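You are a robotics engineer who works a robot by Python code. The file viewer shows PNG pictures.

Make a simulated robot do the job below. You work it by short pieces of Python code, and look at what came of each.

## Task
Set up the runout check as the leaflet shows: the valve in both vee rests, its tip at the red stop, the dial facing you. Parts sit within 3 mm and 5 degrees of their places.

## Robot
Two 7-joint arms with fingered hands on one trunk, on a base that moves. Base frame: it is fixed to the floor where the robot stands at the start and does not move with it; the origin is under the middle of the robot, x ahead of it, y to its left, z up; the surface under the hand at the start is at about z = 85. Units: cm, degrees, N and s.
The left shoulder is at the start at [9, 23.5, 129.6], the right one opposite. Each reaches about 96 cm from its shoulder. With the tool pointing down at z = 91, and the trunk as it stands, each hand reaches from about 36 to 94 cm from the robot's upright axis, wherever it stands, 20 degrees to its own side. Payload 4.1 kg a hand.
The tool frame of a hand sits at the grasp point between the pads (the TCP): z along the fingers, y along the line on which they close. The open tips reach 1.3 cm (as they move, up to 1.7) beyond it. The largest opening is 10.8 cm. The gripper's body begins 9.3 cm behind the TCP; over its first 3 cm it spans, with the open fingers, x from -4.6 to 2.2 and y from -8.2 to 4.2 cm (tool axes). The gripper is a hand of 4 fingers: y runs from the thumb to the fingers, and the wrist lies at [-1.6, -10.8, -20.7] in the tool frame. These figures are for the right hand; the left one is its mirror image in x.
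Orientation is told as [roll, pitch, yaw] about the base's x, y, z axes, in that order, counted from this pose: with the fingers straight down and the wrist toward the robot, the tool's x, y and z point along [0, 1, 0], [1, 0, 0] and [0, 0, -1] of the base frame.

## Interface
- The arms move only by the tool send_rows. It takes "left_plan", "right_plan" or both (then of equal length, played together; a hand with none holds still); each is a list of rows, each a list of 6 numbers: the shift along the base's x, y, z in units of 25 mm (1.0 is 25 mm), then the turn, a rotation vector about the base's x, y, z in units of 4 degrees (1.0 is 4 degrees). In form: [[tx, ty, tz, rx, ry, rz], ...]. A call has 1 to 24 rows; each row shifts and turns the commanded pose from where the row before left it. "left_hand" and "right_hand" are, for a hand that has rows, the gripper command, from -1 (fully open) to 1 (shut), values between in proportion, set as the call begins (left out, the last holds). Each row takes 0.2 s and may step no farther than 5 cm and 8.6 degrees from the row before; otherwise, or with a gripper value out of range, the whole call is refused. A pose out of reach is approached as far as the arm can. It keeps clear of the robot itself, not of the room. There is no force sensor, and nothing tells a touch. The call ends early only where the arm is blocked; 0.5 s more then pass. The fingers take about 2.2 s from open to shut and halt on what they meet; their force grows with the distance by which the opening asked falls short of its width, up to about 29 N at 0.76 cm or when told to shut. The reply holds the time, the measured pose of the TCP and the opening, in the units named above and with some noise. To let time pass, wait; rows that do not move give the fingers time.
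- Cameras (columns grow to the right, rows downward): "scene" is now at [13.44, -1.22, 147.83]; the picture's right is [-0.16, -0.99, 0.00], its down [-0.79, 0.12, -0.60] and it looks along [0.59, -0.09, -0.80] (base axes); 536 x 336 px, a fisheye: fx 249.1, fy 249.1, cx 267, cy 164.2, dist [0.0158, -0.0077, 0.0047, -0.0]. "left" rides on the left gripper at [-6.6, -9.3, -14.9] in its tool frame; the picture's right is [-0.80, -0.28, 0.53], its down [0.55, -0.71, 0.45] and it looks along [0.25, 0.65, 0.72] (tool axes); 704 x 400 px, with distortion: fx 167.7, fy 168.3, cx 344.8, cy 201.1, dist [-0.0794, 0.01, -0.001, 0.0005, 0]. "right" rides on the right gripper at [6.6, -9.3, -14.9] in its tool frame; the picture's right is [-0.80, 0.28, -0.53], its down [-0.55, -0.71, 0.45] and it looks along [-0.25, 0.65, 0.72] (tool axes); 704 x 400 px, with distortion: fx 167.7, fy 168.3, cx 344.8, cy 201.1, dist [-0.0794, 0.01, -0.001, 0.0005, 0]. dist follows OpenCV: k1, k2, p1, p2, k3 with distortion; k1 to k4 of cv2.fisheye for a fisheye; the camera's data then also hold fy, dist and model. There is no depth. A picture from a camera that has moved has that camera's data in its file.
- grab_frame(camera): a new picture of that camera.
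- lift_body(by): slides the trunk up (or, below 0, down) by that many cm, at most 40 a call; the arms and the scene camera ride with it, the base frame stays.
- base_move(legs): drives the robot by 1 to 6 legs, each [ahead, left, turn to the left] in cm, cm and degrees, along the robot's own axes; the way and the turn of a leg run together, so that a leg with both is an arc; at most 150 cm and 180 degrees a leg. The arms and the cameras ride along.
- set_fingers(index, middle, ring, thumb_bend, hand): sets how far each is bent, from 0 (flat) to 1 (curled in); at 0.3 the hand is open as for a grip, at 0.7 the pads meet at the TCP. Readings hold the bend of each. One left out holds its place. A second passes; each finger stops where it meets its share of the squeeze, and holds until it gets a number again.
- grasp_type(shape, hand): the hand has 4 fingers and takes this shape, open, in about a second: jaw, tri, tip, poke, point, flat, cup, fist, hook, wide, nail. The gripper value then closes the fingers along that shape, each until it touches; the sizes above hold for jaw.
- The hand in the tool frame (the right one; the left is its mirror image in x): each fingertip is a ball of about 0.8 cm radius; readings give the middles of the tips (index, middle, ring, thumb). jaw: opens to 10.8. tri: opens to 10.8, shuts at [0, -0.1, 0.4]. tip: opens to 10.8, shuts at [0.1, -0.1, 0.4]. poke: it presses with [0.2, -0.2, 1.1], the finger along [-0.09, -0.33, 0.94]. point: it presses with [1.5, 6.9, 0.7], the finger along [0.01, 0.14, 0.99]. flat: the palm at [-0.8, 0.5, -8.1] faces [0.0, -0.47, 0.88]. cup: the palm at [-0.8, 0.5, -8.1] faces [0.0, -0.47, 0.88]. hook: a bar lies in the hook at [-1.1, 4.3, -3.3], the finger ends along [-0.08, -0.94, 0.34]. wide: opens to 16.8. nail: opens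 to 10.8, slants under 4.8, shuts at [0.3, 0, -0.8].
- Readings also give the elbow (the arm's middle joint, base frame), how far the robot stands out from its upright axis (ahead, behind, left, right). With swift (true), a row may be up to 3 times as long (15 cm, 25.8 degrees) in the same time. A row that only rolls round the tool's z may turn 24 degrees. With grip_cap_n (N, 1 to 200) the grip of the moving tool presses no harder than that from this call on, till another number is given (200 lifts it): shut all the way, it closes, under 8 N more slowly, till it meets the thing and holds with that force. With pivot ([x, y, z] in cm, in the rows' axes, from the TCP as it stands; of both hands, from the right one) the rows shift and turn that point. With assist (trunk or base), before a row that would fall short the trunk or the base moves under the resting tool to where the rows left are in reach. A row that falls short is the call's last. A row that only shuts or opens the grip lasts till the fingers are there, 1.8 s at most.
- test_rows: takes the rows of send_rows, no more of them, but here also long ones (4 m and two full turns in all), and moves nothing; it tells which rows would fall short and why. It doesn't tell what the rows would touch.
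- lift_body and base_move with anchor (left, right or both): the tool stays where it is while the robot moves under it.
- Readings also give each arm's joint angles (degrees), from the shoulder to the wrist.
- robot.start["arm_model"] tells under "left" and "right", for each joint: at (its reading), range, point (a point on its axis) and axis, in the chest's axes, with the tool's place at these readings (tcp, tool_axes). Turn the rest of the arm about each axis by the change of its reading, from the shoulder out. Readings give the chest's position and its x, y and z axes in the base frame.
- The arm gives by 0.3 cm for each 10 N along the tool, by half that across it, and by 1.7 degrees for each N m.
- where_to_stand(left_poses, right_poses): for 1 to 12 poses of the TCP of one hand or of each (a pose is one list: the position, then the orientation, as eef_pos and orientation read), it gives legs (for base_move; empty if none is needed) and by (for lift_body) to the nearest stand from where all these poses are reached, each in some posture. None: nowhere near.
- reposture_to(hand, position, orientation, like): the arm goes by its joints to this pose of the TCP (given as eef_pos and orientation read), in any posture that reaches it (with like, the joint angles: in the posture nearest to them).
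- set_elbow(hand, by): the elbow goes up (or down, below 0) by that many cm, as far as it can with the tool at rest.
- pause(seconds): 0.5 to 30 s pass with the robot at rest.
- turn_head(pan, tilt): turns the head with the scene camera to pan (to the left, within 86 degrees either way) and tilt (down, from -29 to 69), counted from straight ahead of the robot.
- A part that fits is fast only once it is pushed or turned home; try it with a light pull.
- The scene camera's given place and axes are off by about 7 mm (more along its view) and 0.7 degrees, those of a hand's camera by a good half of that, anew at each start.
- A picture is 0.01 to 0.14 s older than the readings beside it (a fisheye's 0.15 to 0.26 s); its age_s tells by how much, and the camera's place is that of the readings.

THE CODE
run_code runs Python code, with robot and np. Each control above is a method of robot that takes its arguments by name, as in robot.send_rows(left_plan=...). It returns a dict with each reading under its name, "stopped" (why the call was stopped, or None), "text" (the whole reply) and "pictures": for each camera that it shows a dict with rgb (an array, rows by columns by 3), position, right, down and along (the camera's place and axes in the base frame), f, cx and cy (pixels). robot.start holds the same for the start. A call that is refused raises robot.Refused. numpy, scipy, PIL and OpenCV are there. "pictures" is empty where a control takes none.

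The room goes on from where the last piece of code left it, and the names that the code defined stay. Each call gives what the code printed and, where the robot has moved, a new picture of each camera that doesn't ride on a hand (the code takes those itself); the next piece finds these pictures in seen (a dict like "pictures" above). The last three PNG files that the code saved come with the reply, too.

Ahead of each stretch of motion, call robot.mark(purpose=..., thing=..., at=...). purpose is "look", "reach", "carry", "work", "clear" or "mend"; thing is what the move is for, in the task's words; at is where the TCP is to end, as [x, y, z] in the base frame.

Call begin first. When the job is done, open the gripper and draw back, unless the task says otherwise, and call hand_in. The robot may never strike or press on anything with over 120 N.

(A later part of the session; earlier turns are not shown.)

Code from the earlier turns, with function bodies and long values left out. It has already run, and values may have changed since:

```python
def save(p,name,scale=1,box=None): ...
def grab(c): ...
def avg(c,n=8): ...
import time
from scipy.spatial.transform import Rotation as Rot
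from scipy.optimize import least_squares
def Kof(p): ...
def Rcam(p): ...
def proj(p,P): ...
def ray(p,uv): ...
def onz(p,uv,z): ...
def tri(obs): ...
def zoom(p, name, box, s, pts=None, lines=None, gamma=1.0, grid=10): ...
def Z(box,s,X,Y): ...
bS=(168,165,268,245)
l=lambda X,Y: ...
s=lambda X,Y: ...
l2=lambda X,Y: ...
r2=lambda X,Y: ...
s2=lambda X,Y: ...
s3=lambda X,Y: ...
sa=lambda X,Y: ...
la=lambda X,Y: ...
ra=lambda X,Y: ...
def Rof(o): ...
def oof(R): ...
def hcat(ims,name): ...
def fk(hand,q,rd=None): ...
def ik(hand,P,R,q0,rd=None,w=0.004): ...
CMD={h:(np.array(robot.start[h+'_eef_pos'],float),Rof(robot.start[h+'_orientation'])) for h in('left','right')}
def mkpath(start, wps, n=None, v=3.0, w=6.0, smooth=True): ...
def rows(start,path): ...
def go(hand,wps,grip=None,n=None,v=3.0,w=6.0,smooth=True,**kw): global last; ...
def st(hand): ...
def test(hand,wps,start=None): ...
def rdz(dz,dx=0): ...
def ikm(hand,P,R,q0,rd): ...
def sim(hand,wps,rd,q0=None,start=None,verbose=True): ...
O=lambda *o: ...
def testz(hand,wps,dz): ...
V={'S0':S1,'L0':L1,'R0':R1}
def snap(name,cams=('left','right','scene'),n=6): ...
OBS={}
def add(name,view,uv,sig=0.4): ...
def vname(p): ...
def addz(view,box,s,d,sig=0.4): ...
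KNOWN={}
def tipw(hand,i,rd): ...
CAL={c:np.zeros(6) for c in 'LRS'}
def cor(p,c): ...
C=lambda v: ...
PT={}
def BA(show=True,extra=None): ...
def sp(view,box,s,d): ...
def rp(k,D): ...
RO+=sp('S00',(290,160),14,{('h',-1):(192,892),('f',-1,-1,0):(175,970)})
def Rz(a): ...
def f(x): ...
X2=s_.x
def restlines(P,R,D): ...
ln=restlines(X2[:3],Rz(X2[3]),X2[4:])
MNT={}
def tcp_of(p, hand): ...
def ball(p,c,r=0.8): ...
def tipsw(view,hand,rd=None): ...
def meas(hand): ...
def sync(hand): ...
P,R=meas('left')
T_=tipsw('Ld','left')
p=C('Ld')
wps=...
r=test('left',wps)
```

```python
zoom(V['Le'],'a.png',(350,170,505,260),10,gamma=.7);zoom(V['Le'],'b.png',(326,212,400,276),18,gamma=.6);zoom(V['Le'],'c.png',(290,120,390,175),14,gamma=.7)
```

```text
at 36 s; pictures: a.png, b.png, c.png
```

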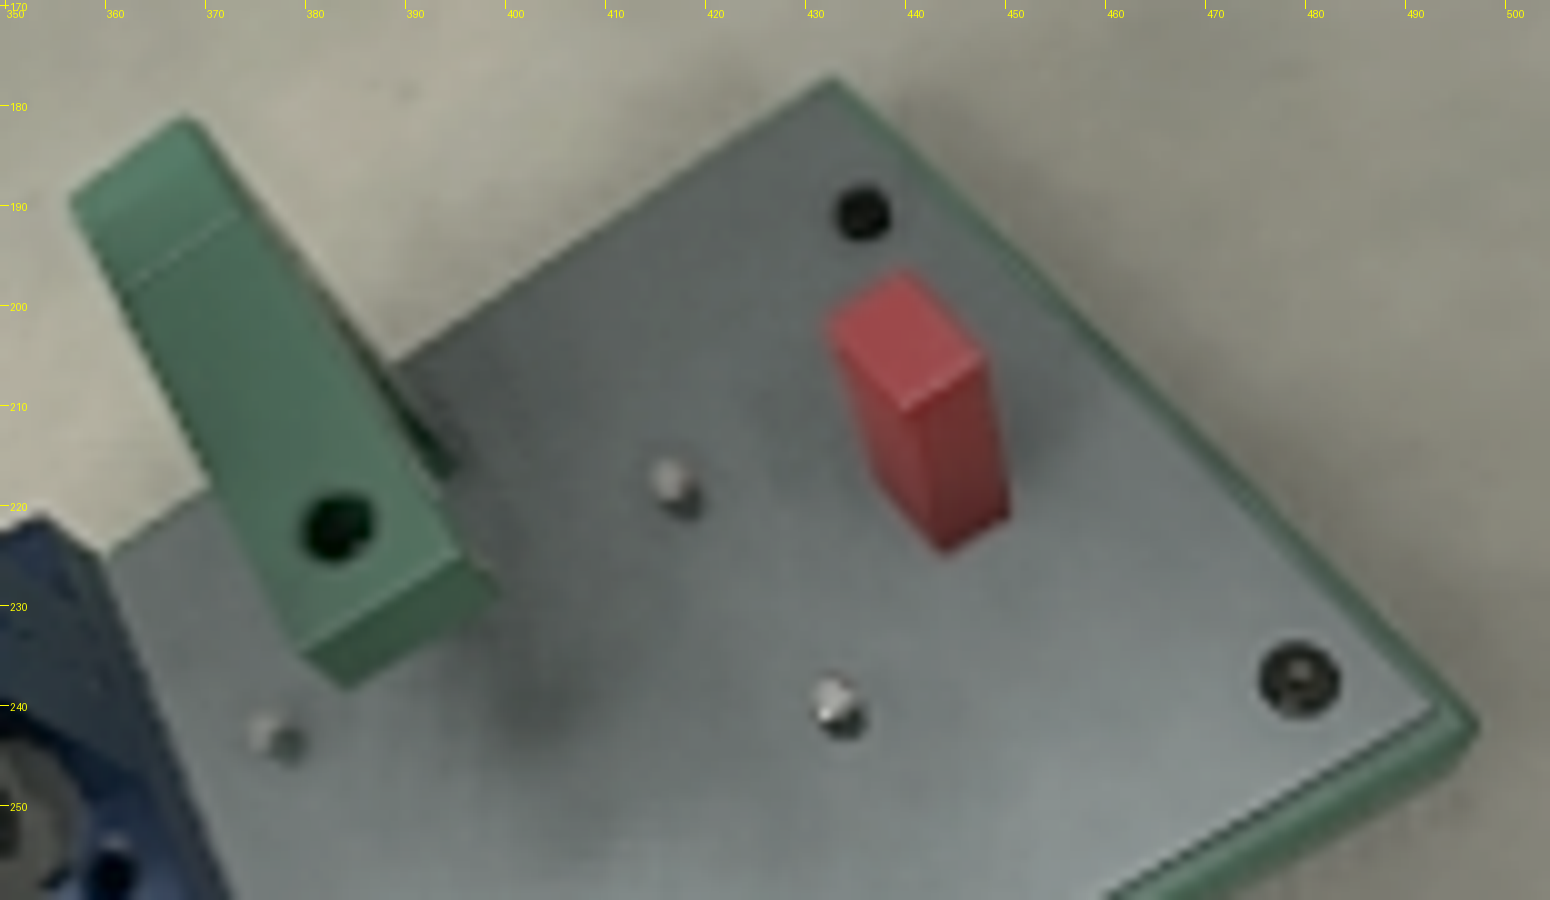

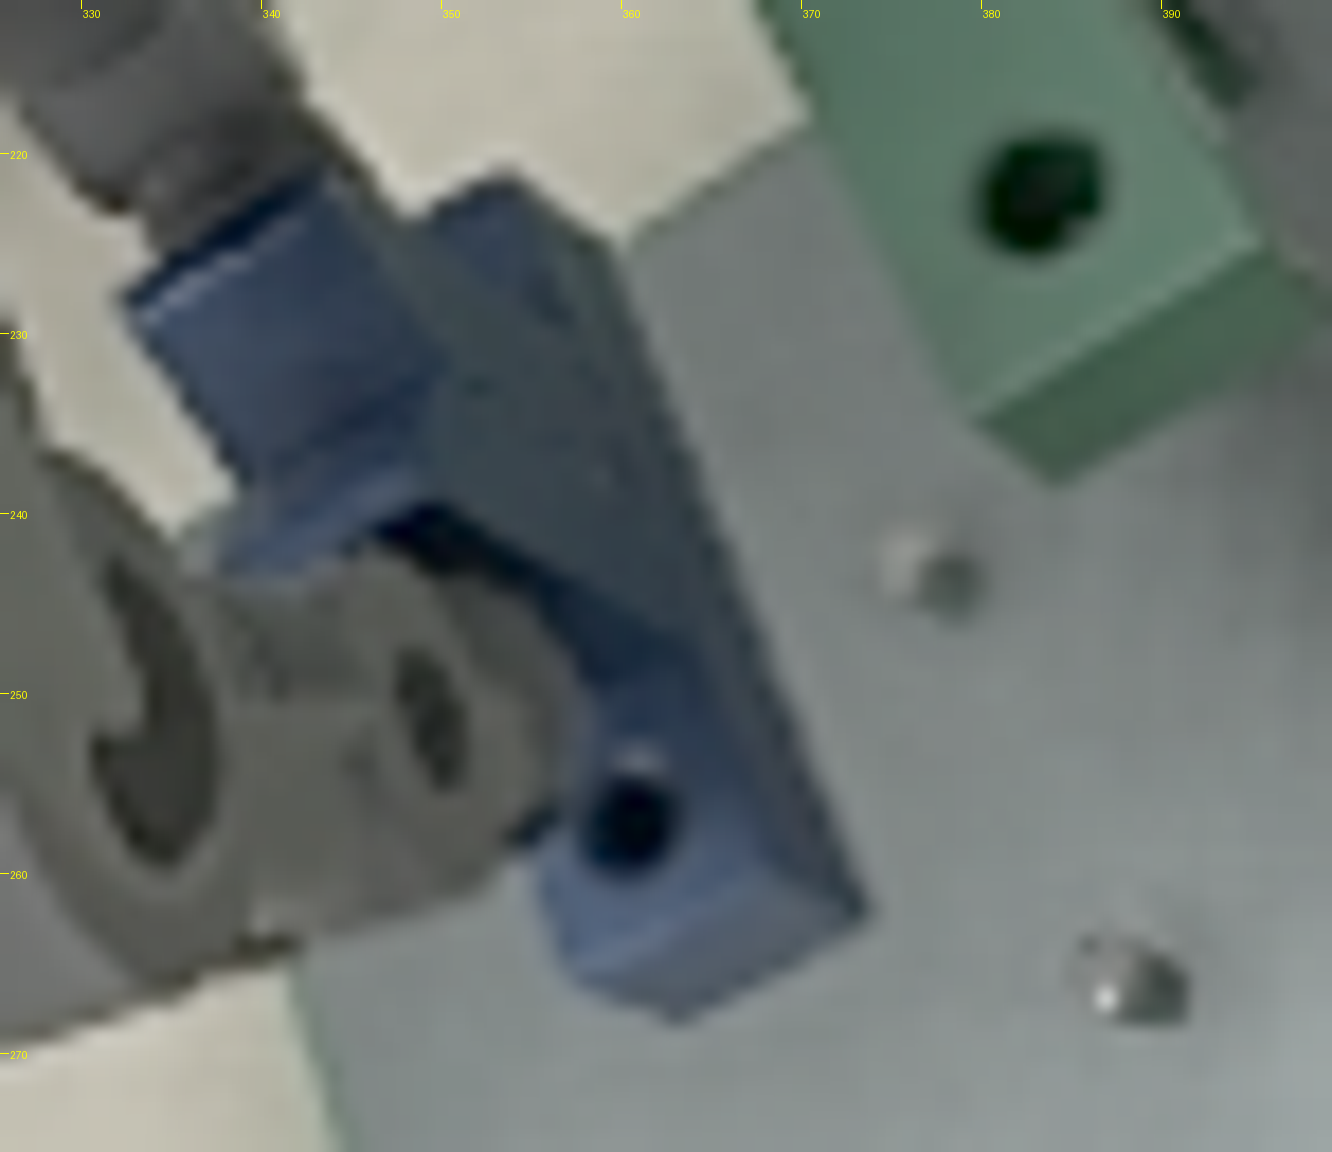

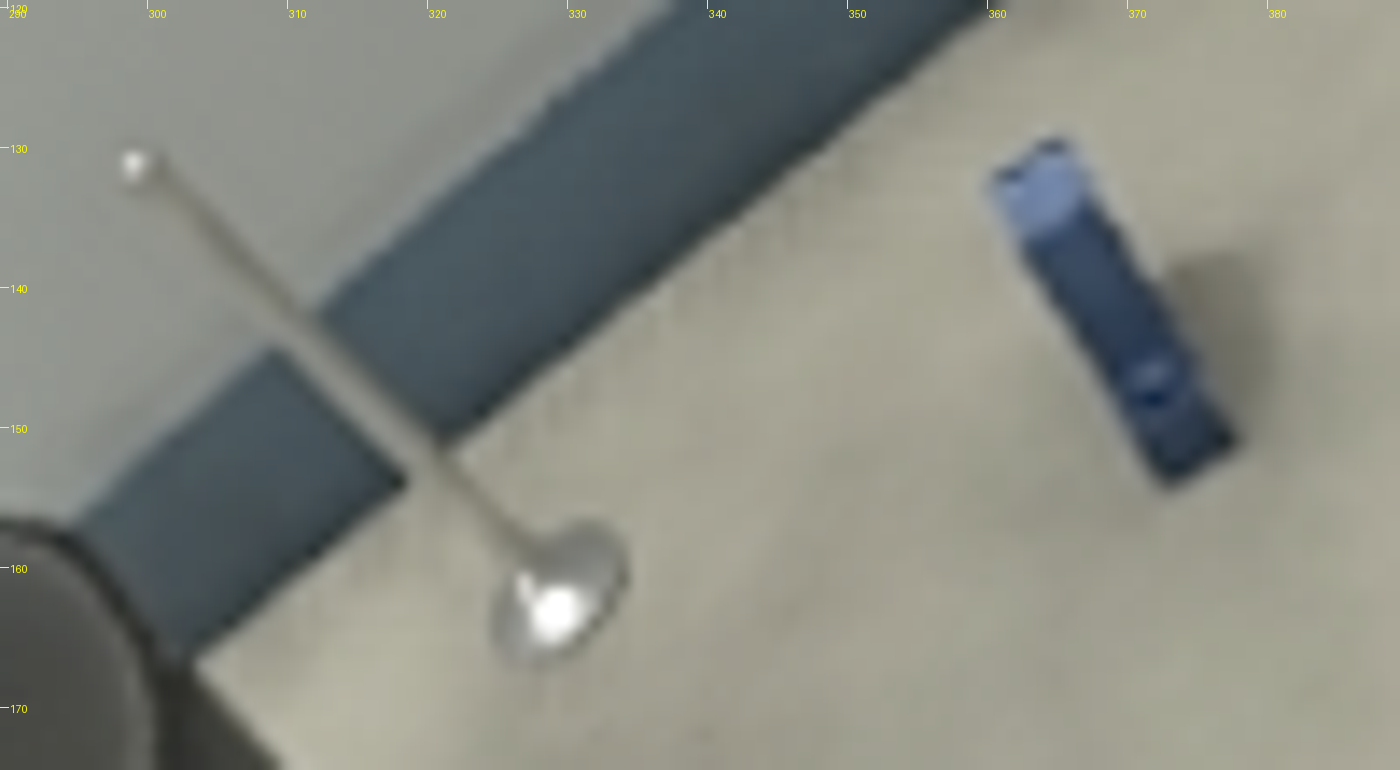

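```python
addz('Le',(350,170),10,dict(screwFR=(863,213),screwNR=(1299,679),hole=(338,527),armNL=(298,655),armNR=(463,553),armNRb=(503,592),armNLb=(347,692),armFR=(190,112),armFL=(64,200),redFR=(905,265),redFL=(820,320),redNL=(906,408),redNR=(990,354),redNLb=(945,558),redNRb=(1014,516),pinNRb=(845,720),pinFRb=(685,500)),0.3)
addz('Le',(326,212),18,dict(pinNLb=(1155,992),pinFLb=(950,587)),0.35)
addz('Le',(320,200),10,dict(screwNL=(393,1023)),0.3)
addz('S00',bS,14,dict(screwNL=(143,917)),0.35)
addz('Le',(290,120),14,dict(vtip=(140,160),vhead=(560,592),v1hole=(1153,385)),0.6)
addz('La',(325,262),9,dict(pinNLb=(706,1047),pinNRb=(806,575),pinFRb=(592,480)),0.5)
addz('Le',(0,0),2,dict(sign=(762,205),holdNL=(1156,282),holdNLt=(1196,225),holdNRt=(1284,175),dialhub=(1276,124)),1.5)
# fixture model
FP0=dict(py=3.73,px=2.0,sx=4.5,sR=-8.65,sL=10.35,sz=0.1,H=8.9,aw=1.05,an=-1.1,af=6.6,at=1.4,rx=.8,rL=-6.2,rR=-7.3,rH=5.3,pH=1.5)
def fixpts(d):
    g=dict(hole=(0,0,d['H']),armNL=(d['an'],d['aw'],d['H']),armNR=(d['an'],-d['aw'],d['H']),armFL=(d['af'],d['aw'],d['H']),armFR=(d['af'],-d['aw'],d['H']),armNLb=(d['an'],d['aw'],d['H']-d['at']),armNRb=(d['an'],-d['aw'],d['H']-d['at']))
    for a,sa_ in(('N',-1),('F',1)):
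        for b,sb in(('L',1),('R',-1)):
            g['screw'+a+b]=(sa_*d['sx'],d['s'+b],d['sz']);g['pin'+a+b+'b']=(sa_*d['px'],sb*d['py'],0);g['pin'+a+b+'t']=(sa_*d['px'],sb*d['py'],d['pH'])
            g['red'+a+b]=(sa_*d['rx'],d['r'+b],d['rH']);g['red'+a+b+'b']=(sa_*d['rx'],d['r'+b],0)
    return {k:np.array(v,float) for k,v in g.items()}
FIX=np.r_[44,8.33,87.55,0,list(FP0.values())];DR=np.array(X2[4:])
ROBS={'v2':RO+sp('Lc',(320,205),12,{('f',-1,-1,0):(652,675),('f',-1,1,0):(527,748),('h',-1):(487,617),('t',-1,-1,1):(530,505),('t',-1,1,1):(405,575),('t',-1,1,2):(202,480),('t',1,1,2):(138,272),('t',1,-1,2):(272,188),('f',1,-1,1):(402,183)})}
ROBS['v2h']=sp('Le',(326,212),18,{('f',-1,-1,0):(878,915),('f',-1,1,0):(680,1030),('f',-1,1,1):(567,980),('h',-1):(632,822),('t',1,1,2):(113,297),('t',1,-1,2):(325,168),('f',1,-1,1):(510,168),('f',1,-1,0):(618,245)})
ROBS['v1']=sp('Le',(290,120),14,{('f',-1,1,0):(1168,497),('f',-1,-1,0):(1245,445),('t',1,1,2):(980,180),('t',1,-1,2):(1065,132)})+sp('L00',(375,200),14,{('f',-1,1,0):(1115,495),('f',-1,-1,0):(1205,455),('h',-1):(1133,405)})+sp('R00',(150,100),10,{('h',-1):(384,950),('h',1):(536,855),('f',-1,-1,0):(392,1022),('f',1,-1,0):(590,880),('t',1,1,2):(462,778),('t',-1,1,2):(368,835)})
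RP={'v2':np.r_[X2[:3],0,0,X2[3]],'v2h':np.r_[43.9,12.5,94.7,0,0,0],'v1':np.r_[70.3,2.7,85.05,0,0,-8]}
RPRI={'v2':'table','v1':'table','v2h':(np.r_[0,0,0,0,0,0],)}
DV={};ZT=85.05
def Rxyz(a): return Rot.from_euler('xyz',a,degrees=True).as_matrix()
def BA2(extra=None,verbose=True):
    global FIX,DR,ZT
    fk_=list(FP0);fn=set(fixpts(FP0))
    free=[k for k,o in OBS.items() if k not in fn and (len(o)>=2 or k in KNOWN)]
    names=free+[k for k in OBS if k in fn]
    views=sorted({v for k in names for v in OBS[k]}|{o[0] for r_ in ROBS.values() for o in r_})
    rn=list(ROBS);nv=len(views)
    X0=[KNOWN[k][0] if k in KNOWN else PT[k] if k in PT else tri([(C(v),uv) for v,(uv,s_) in OBS[k].items()])[0] for k in free]
    x0=[np.concatenate([CAL[c] for c in 'LRS']),np.concatenate([DV.get(v,np.zeros(6)) for v in views]),FIX,DR,[ZT],np.concatenate([RP[k] for k in rn]),np.ravel(X0)]
    cut=np.cumsum([len(a) for a in x0])[:-1]
    def f(x,rep=False):
        cal,dv,fx,dr,zt,rp_,X=np.split(x,cut);cal=dict(zip('LRS',cal.reshape(3,6)));dv=dv.reshape(-1,6);rp_=dict(zip(rn,rp_.reshape(-1,6)))
        d=dict(zip(fk_,fx[4:]));Rf=Rz(fx[3]);W={k:fx[:3]+Rf@v for k,v in fixpts(d).items()};W.update(zip(free,X.reshape(-1,3)))
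        res=[[(d['px']-2)/0.02,(d['sz']-.1)/.1,(zt[0]-85)/.4]]
        for c in 'LRS':
            k=1 if c=='S' else .55;res+=[cal[c][:3]/(0.45*k),cal[c][3:]/(0.45*k)]
        res+=[(dv[:,:3]/0.06).ravel(),(dv[:,3:]/0.15).ravel()]
        RR={k:Rxyz(v[3:]) for k,v in rp_.items()};cams={}
        for j,v in enumerate(views):
            lab=[k for k in names if v in OBS[k]];P=[W[k] for k in lab];uv=[OBS[k][v][0] for k in lab];sg=[OBS[k][v][1] for k in lab]
            for k in rn:
                for vv,key,u in ROBS[k]:
                    if vv==v: lab.append((k,key));P.append(rp_[k][:3]+RR[k]@rp(key,dr));uv.append(u);sg.append(0.35 if v[0]=='L' else .5 if len(v)<3 else .7)
            cams[v]=cor(V[v],cal[v[0]]+dv[j]);e=proj(cams[v],P)-np.array(uv);res.append((e/np.array(sg)[:,None]).ravel())
            if rep: print(v,'rms %.2f'%np.sqrt((e**2).mean()),dv[j],[(a,np.round(b,1).tolist()) for a,b,s_ in zip(lab,e,sg) if np.abs(b).max()>2*s_])
        for k in free:
            if k in KNOWN: res.append((W[k]-KNOWN[k][0])/KNOWN[k][1])
        for k in rn:
            if RPRI.get(k)=='table': res.append(np.r_[(rp_[k][2]-zt[0])/.02,rp_[k][3:5]/.1])
        if extra: res.append(np.array(extra(W,rp_,RR,cams,fx,zt[0])))
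        return np.concatenate(res)
    s_=least_squares(f,np.concatenate(x0),loss='soft_l1',f_scale=1.5,x_scale='jac',max_nfev=40)
    cov=np.linalg.pinv(s_.jac.T@s_.jac);sd=np.split(np.sqrt(np.diag(cov)),cut)
    cal,dv,FIX,DR,zt,rp_,X=np.split(s_.x,cut);ZT=zt[0]
    CAL.update(zip('LRS',cal.reshape(3,6)));DV.update(zip(views,dv.reshape(-1,6)));RP.update(zip(rn,rp_.reshape(-1,6)));PT.update(zip(free,X.reshape(-1,3)))
    PT.update({k:FIX[:3]+Rz(FIX[3])@v for k,v in fixpts(dict(zip(fk_,FIX[4:]))).items()})
    if verbose:
        f(s_.x,True);print(CAL);print('FIX',FIX[:4],sd[2][:4],dict(zip(fk_,np.round(FIX[4:],2).tolist())));print('DR',DR,'ZT',ZT)
        for k,d in zip(rn,sd[5].reshape(-1,6)): print(k,RP[k],d)
        for k in free: print(k,PT[k])
C=lambda v:cor(V[v],CAL[v[0]]+DV.get(v,0))
def incam(cam,P,R): Rc=Rcam(cam);return Rc.T@(P-cam['position']),Rc.T@R
def intool(view,hand,cam,P):
    Rm,tm=MNT[hand];Rc=Rcam(cam);c=CAL[view[0]];q=Rc.T@(P-cam['position'])
    return tm+Rm@(c[:3]+Rot.from_rotvec(np.radians(c[3:])).as_matrix()@q)
def ex1(W,rp_,RR,cams,fx,zt):
    a=intool('Lc','left',cams['Lc'],rp_['v2'][:3]);b=intool('Le','left',cams['Le'],rp_['v2h'][:3])
    return np.r_[(a[2]-b[2])/.05,(a[0]-b[0])/.08,rp_['v2h'][3:5]/1.5]
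t=time.time();BA2(ex1);print(time.time()-t)
print(intool('Lc','left',C('Lc'),RP['v2'][:3]),intool('Le','left',C('Le'),RP['v2h'][:3]))
print('pins',PT['pinNLb'],PT['pinFLb'])
```

```text
L00 rms 0.31 [ 0.03  0.    0.02  0.02  0.1  -0.04] []
La rms 0.34 [-0.01 -0.04 -0.03  0.05 -0.03  0.09] [('armFL', [-0.1, 1.1]), ('pinNLt', [-0.9, -0.2])]
Lb rms 0.30 [-0.06 -0.01 -0.    0.02 -0.12  0.04] [(('v2', ('f', -1, -1, 1)), [-0.4, 0.7])]
Lc rms 0.31 [ 0.03  0.01 -0.03 -0.03  0.05 -0.05] []
Le rms 0.27 [ 0.01  0.03  0.03 -0.02  0.02 -0.02] [('redFL', [0.7, -0.3])]
R00 rms 0.53 [ 0.02 -0.01 -0.01 -0.01 -0.04  0.05] [('pinFRb', [-1.8, 0.1]), ('pinFRt', [0.4, -1.8])]
S00 rms 0.41 [ 0.    0.   -0.    0.01 -0.03 -0.05] [('v2holeR', [-2.1, -0.1])]
{'L': array([ 0.22,  0.  , -0.12,  0.14,  0.08,  0.06]), 'R': array([ 0.5 , -0.31, -0.29, -0.02, -0.1 ,  0.13]), 'S': array([ 0.26,  0.  , -0.22,  0.05, -0.26, -0.59])}
FIX [44.11  8.26 87.47  0.41] [0.1  0.08 0.17 0.15] {'py': 3.7, 'px': 2.0, 'sx': 4.51, 'sR': -8.62, 'sL': 10.34, 'sz': 0.18, 'H': 8.91, 'aw': 1.06, 'an': -1.1, 'af': 6.61, 'at': 1.42, 'rx': 0.77, 'rL': -6.18, 'rR': -7.29, 'rH': 5.28, 'pH': 1.64}
DR [2.72 0.78 1.53 1.15 4.9 ] ZT 85.03942696590997
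v2 [ 38.35 -17.    85.04   0.     0.01 -70.75] [0.09 0.12 0.17 0.1  0.1  0.35]
v2h [43.97 12.38 94.56  0.23  0.21 -1.76] [0.12 0.08 0.19 0.62 0.68 0.55]
v1 [70.44  2.77 85.04  0.    0.   -7.32] [0.17 0.12 0.17 0.1  0.1  1.  ]
vtip [77.09 15.12 97.74]
vhead [76.91 15.05 85.26]
v1hole [68.5   3.02 86.69]
v2holeR [ 38.93 -18.82  86.27]
leafBack [68.47 24.   85.37]
sign [84.44 -7.51 86.06]
postNRb [48.69  7.19 87.66]
v2holeL [ 37.7  -15.01  86.73]
dialhub [ 45.44 -21.95  93.57]
holdNL [ 44.37 -20.14  84.86]
holdNLt [ 44.31 -19.89  89.95]
holdNRt [ 44.4  -23.82  89.78]
rIdx [ 69.34 -24.86 115.82]
rTh [ 57.13 -25.56 115.85]
2.942214250564575
[-0.07  0.06  4.08] [-0.07 -0.11  4.09]
pins [42.08 11.94 87.47] [46.08 11.97 87.47]
at 36 s; pictures: none, as the robot has not moved
```

```python
def rel(hand,dP,dR=(0,0,0),about=None):
    P,R=CMD[hand];Q=Rot.from_rotvec(np.radians(dR)).as_matrix()
    P2=P+np.array(dP,float)
    if about is not None: P2=P2+(Q-np.eye(3))@(P-np.array(about))
    return (P2,Q@R)
go('left',[rel('left',[0.11,-0.42,-2.5],(0,0,1.8)),rel('left',[0.11,-0.42,-4.95],(0,0,1.8))],v=1.3)
snap('f',('left','scene'))
zoom(V['Lf'],'a.png',(326,212,400,276),18,gamma=.6);zoom(V['Lf'],'b.png',(330,160,510,320),8,gamma=.7)
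```

```text
left t 39.4 pos [44.29, 12.29, 93.59] [0.2, 0.1, 1.4] cmd [44.11 11.98 93.55] [0.  0.  1.8] open 1.55 tips [[-0.02, 1.43, 0.41], [0.85, -0.37, -6.31], [2.67, -0.52, -7.06], [0.07, -1.91, 0.28]] q [20.3, 39.3, -72.0, 125.4, -6.6, -87.1, 83.3] elb [21.31, 44.81, 112.35] chest [0.46, -0.03, 141.38] [-0.38, -0.22, 0.2]
at 40 s; pictures: scene, a.png, b.png
```

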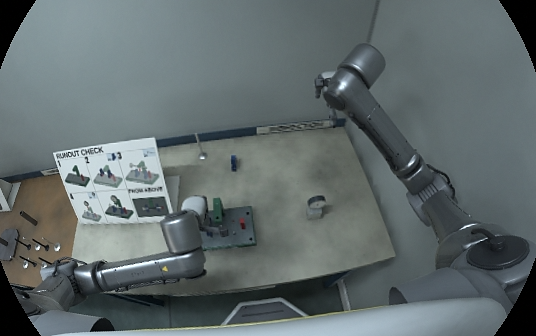

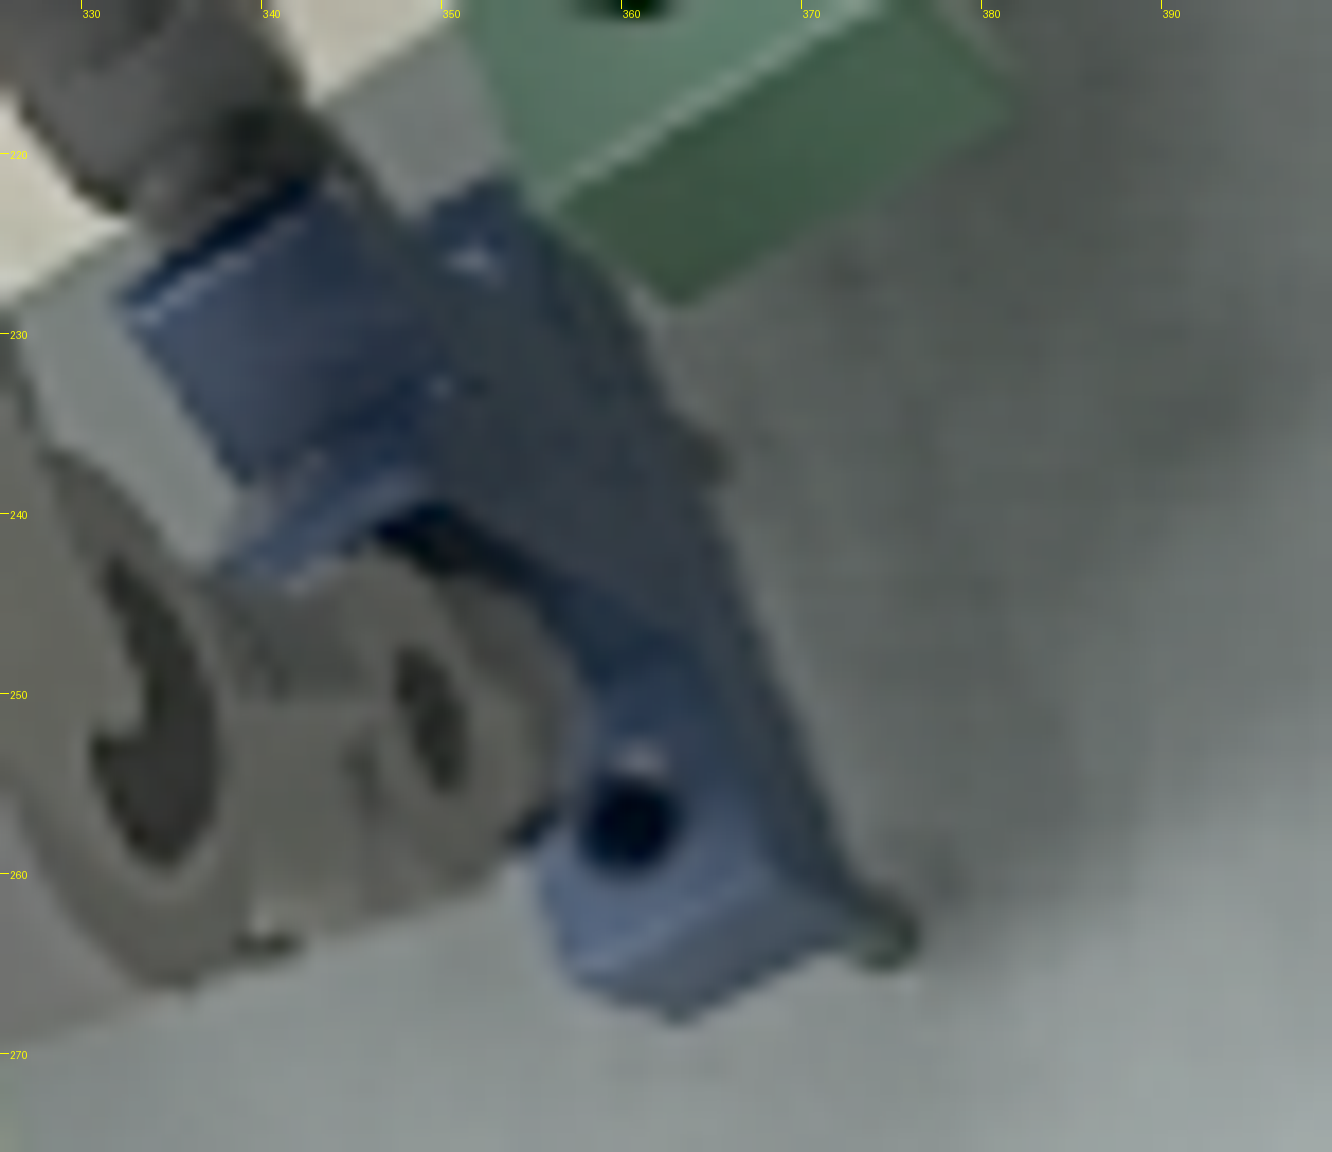

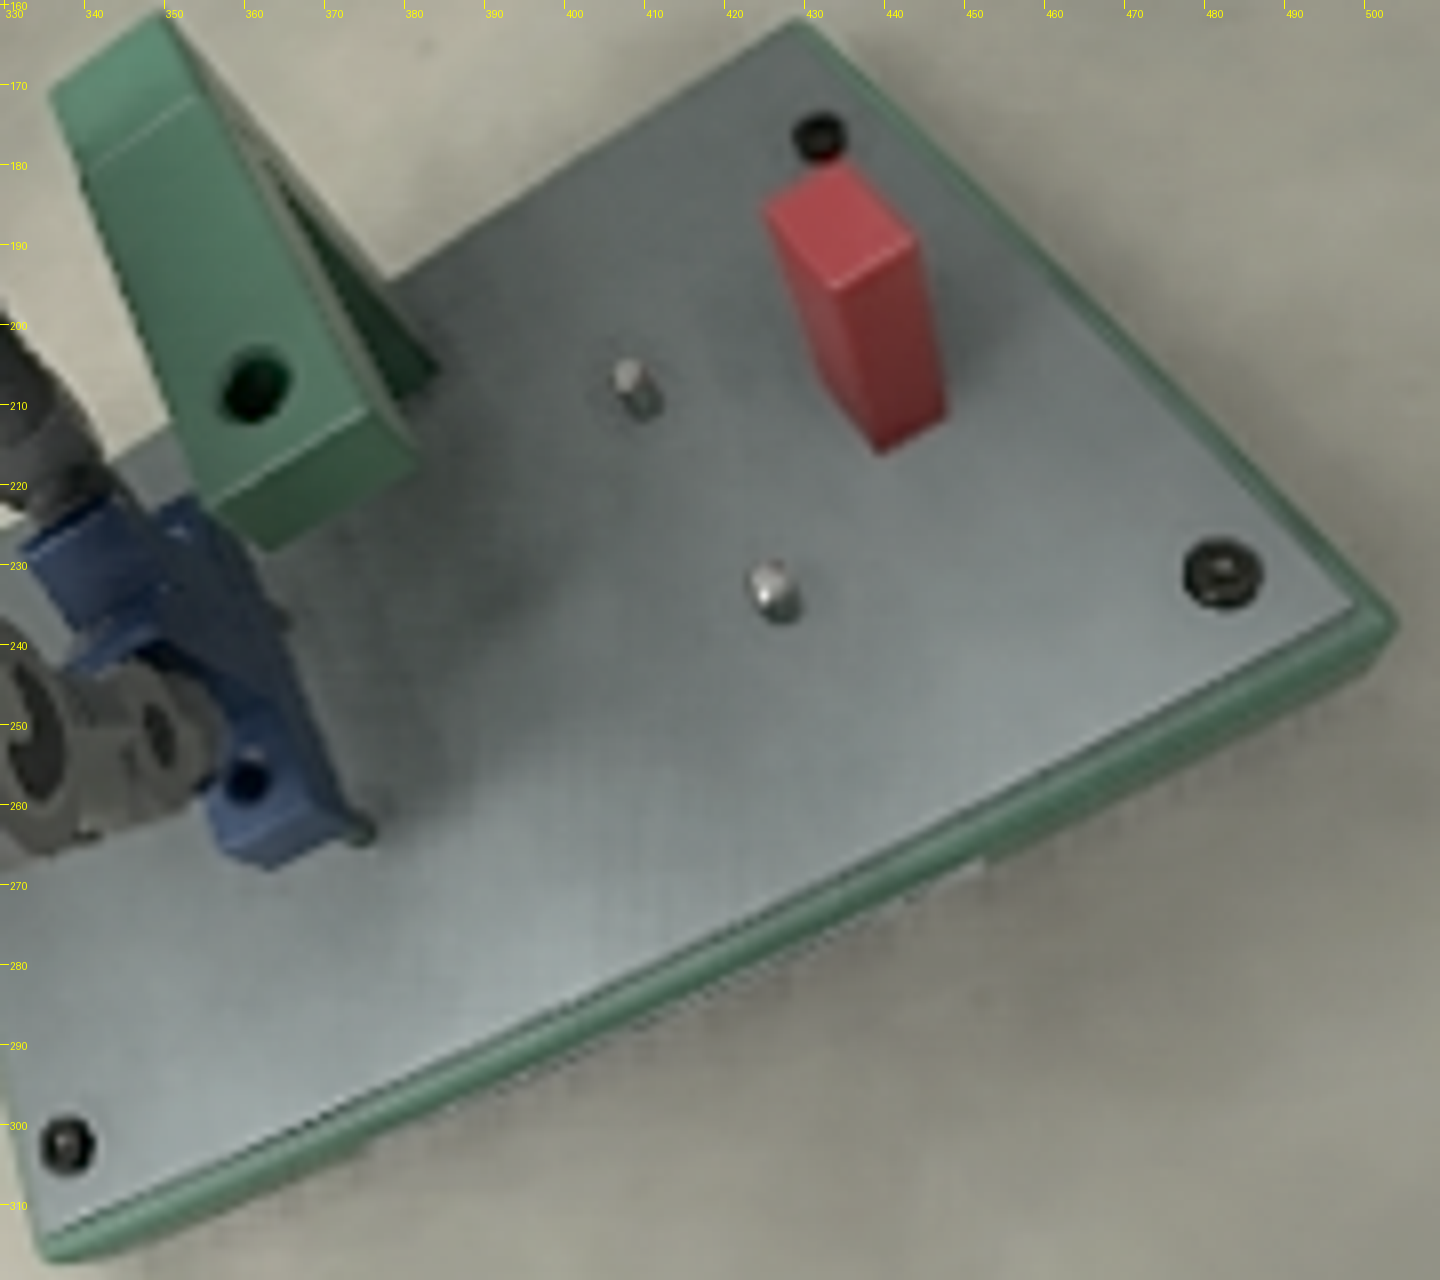

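```python
addz('Lf',(330,160),8,dict(screwFR=(820,138),screwNR=(1222,574),screwNL=(67,1146),hole=(256,384),armNL=(210,508),armNR=(368,407),armNRb=(422,462),armNLb=(270,553),armFR=(163,10),armFL=(46,93),redFL=(760,207),redNL=(837,288),redNR=(918,236),redNLb=(881,459),redNRb=(949,416),pinNRb=(783,606),pinFRb=(646,404),postNRb=(443,372)),0.3)
addz('Lf',(326,212),18,dict(pinNLb=(880,935),pinFLb=(695,458)),0.4)
BA2(ex1)
def held(view,view0,key):
    t_,R_=incam(C(view0),RP[key][:3],Rxyz(RP[key][3:]));c=C(view);Rc=Rcam(c);return c['position']+Rc@t_,Rc@R_
P,R=held('Lf','Le','v2h');print('held',P,Rot.from_matrix(R).as_euler('xyz',degrees=True),'target',(PT['pinNLb']+PT['pinFLb'])/2,FIX[3])
def pinlines():
    out=[];th=np.linspace(0,2*np.pi,13)
    for a in('NL','FL','NR','FR'):
        b=PT['pin'+a+'b'];out+=[b+np.c_[.3*np.cos(th),.3*np.sin(th),0*th],np.array([b,PT['pin'+a+'t']])]
    return out
zoom(C('Lf'),'a.png',(326,195,440,276),13,gamma=.6,lines=restlines(P,R,DR)+pinlines())
```

```text
L00 rms 0.32 [ 0.02  0.01  0.01 -0.01  0.07 -0.02] []
La rms 0.35 [-0.01 -0.03 -0.03  0.02 -0.03  0.09] [('armFL', [-0.1, 1.1]), ('pinNLt', [-0.9, -0.2])]
Lb rms 0.30 [-0.05 -0.01 -0.    0.02 -0.11  0.04] [(('v2', ('f', -1, -1, 1)), [-0.4, 0.7])]
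Lc rms 0.30 [ 0.04  0.01 -0.02 -0.03  0.07 -0.05] []
Le rms 0.27 [ 0.02  0.04  0.04 -0.07  0.    0.01] []
Lf rms 0.16 [-0.01 -0.02 -0.01  0.14  0.04 -0.06] []
R00 rms 0.53 [ 0.02 -0.01 -0.01 -0.01 -0.03  0.04] [('pinFRb', [-1.6, 0.1]), ('pinFRt', [0.5, -1.8])]
S00 rms 0.41 [ 0.   -0.   -0.    0.   -0.03 -0.05] [('v2holeR', [-2.1, -0.1])]
{'L': array([ 0.23,  0.  , -0.13,  0.19,  0.09,  0.04]), 'R': array([ 0.51, -0.31, -0.31, -0.01, -0.07,  0.12]), 'S': array([ 0.27, -0.01, -0.27,  0.03, -0.26, -0.59])}
FIX [44.11  8.26 87.42  0.41] [0.09 0.07 0.16 0.14] {'py': 3.71, 'px': 2.01, 'sx': 4.52, 'sR': -8.62, 'sL': 10.36, 'sz': 0.17, 'H': 8.94, 'aw': 1.06, 'an': -1.1, 'af': 6.61, 'at': 1.49, 'rx': 0.77, 'rL': -6.17, 'rR': -7.29, 'rH': 5.3, 'pH': 1.65}
DR [2.72 0.78 1.54 1.15 4.91] ZT 84.99823726369262
v2 [ 38.34 -17.02  85.     0.     0.01 -70.74] [0.08 0.1  0.16 0.1  0.1  0.35]
v2h [43.97 12.4  94.51  0.25  0.21 -1.77] [0.11 0.08 0.18 0.62 0.68 0.55]
v1 [70.47  2.76 85.    0.    0.   -7.33] [0.15 0.11 0.16 0.1  0.1  1.  ]
vtip [77.12 15.12 97.71]
vhead [76.95 15.06 85.21]
v1hole [68.53  3.01 86.64]
v2holeR [ 38.92 -18.85  86.23]
leafBack [68.51 24.03 85.3 ]
sign [84.49 -7.53 86.01]
postNRb [48.69  7.21 87.57]
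v2holeL [ 37.69 -15.03  86.69]
dialhub [ 45.44 -21.99  93.52]
holdNL [ 44.37 -20.18  84.8 ]
holdNLt [ 44.31 -19.92  89.9 ]
holdNRt [ 44.41 -23.87  89.73]
rIdx [ 69.34 -24.86 115.82]
rTh [ 57.13 -25.56 115.85]
held [44.14 12.   89.6 ] [0.24 0.23 0.1 ] target [44.08 11.97 87.42] 0.4078496028762221
at 40 s; pictures: a.png
```

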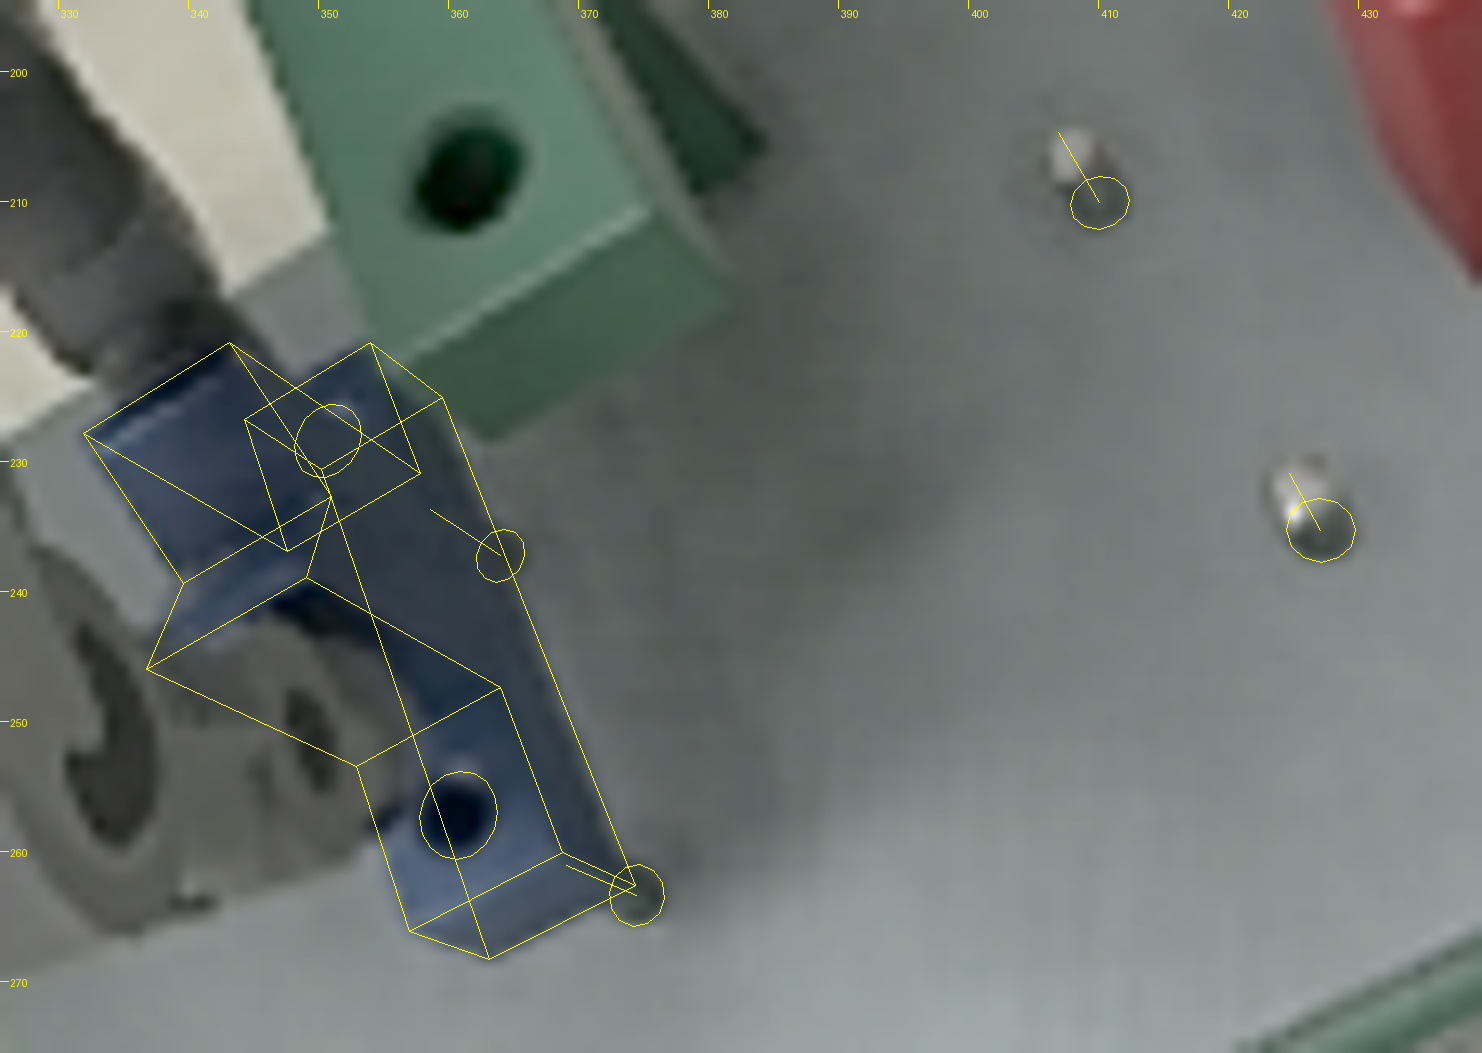

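```python
robot.mark(purpose='carry',thing='vee rest onto the left pins',at=[44.1,12.0,91.4])
go('left',[rel('left',[-0.06,-0.03,-1.35],(0,0,0.3))],n=4)
snap('g',('left',))
hcat([zoom(V[v],None,(326,205,390,276),12,gamma=.6) for v in('Lf','Lg')],'a.png')
```

```text
left t 41.3 pos [44.18, 12.17, 92.23] [0.2, 0.1, 1.4] cmd [44.05 11.95 92.2 ] [0.  0.  2.1] open 1.55 tips [[-0.02, 1.43, 0.41], [0.85, -0.37, -6.31], [2.67, -0.52, -7.06], [0.07, -1.91, 0.28]] q [19.4, 38.9, -72.4, 123.4, -7.7, -85.2, 83.6] elb [20.77, 45.08, 111.9] chest [0.45, -0.04, 141.38] [-0.38, -0.22, 0.2]
at 42 s; pictures: scene, a.png
```

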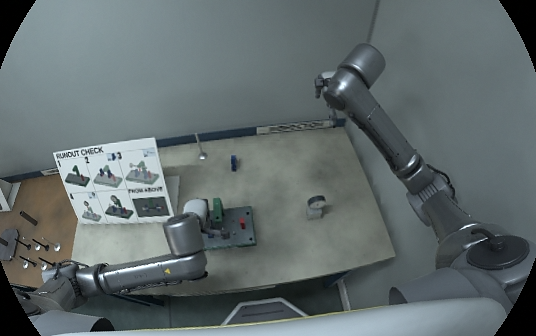

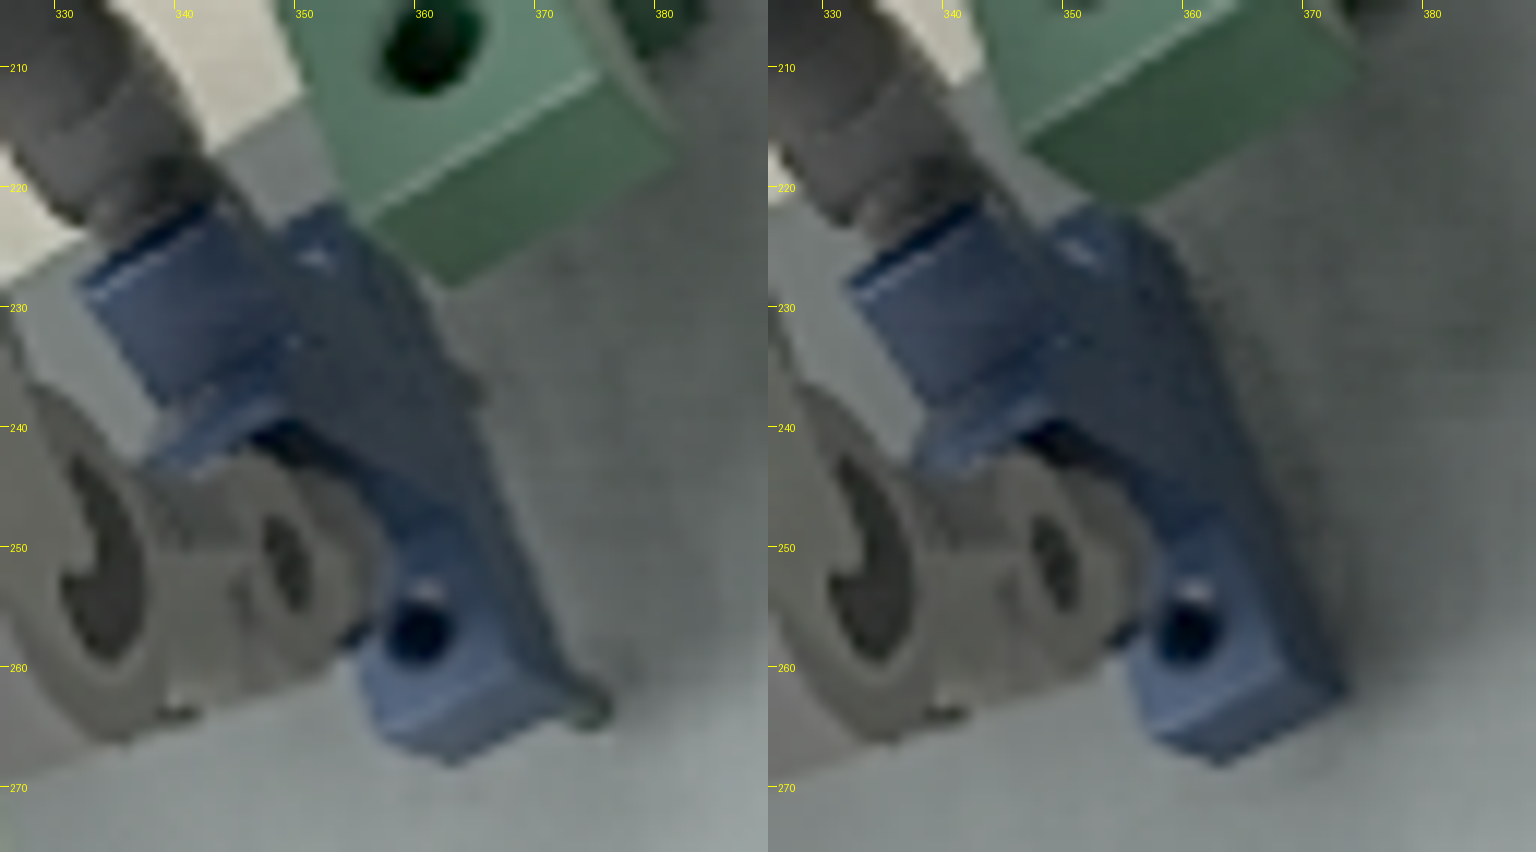

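```python
go('left',[rel('left',[0,0,-1.1])],n=4)
snap('h',('left',))
hcat([zoom(V[v],None,(326,205,390,276),12,gamma=.6) for v in('Lg','Lh')],'a.png');zoom(V['Lh'],'b.png',(315,140,515,330),7,gamma=.7)
```

```text
left t 44.8 pos [44.21, 12.09, 91.42] [0.1, 0.0, 1.4] cmd [44.05 11.95 91.1 ] [0.  0.  2.1] open 1.56 tips [[-0.14, 1.44, 0.38], [0.85, -0.37, -6.31], [2.67, -0.52, -7.06], [0.07, -1.91, 0.28]] q [19.4, 38.8, -73.1, 121.9, -8.3, -83.8, 84.3] elb [20.67, 44.81, 112.12] chest [0.42, -0.02, 141.29] [-0.38, -0.22, 0.2]
at 45 s; pictures: scene, a.png, b.png
```

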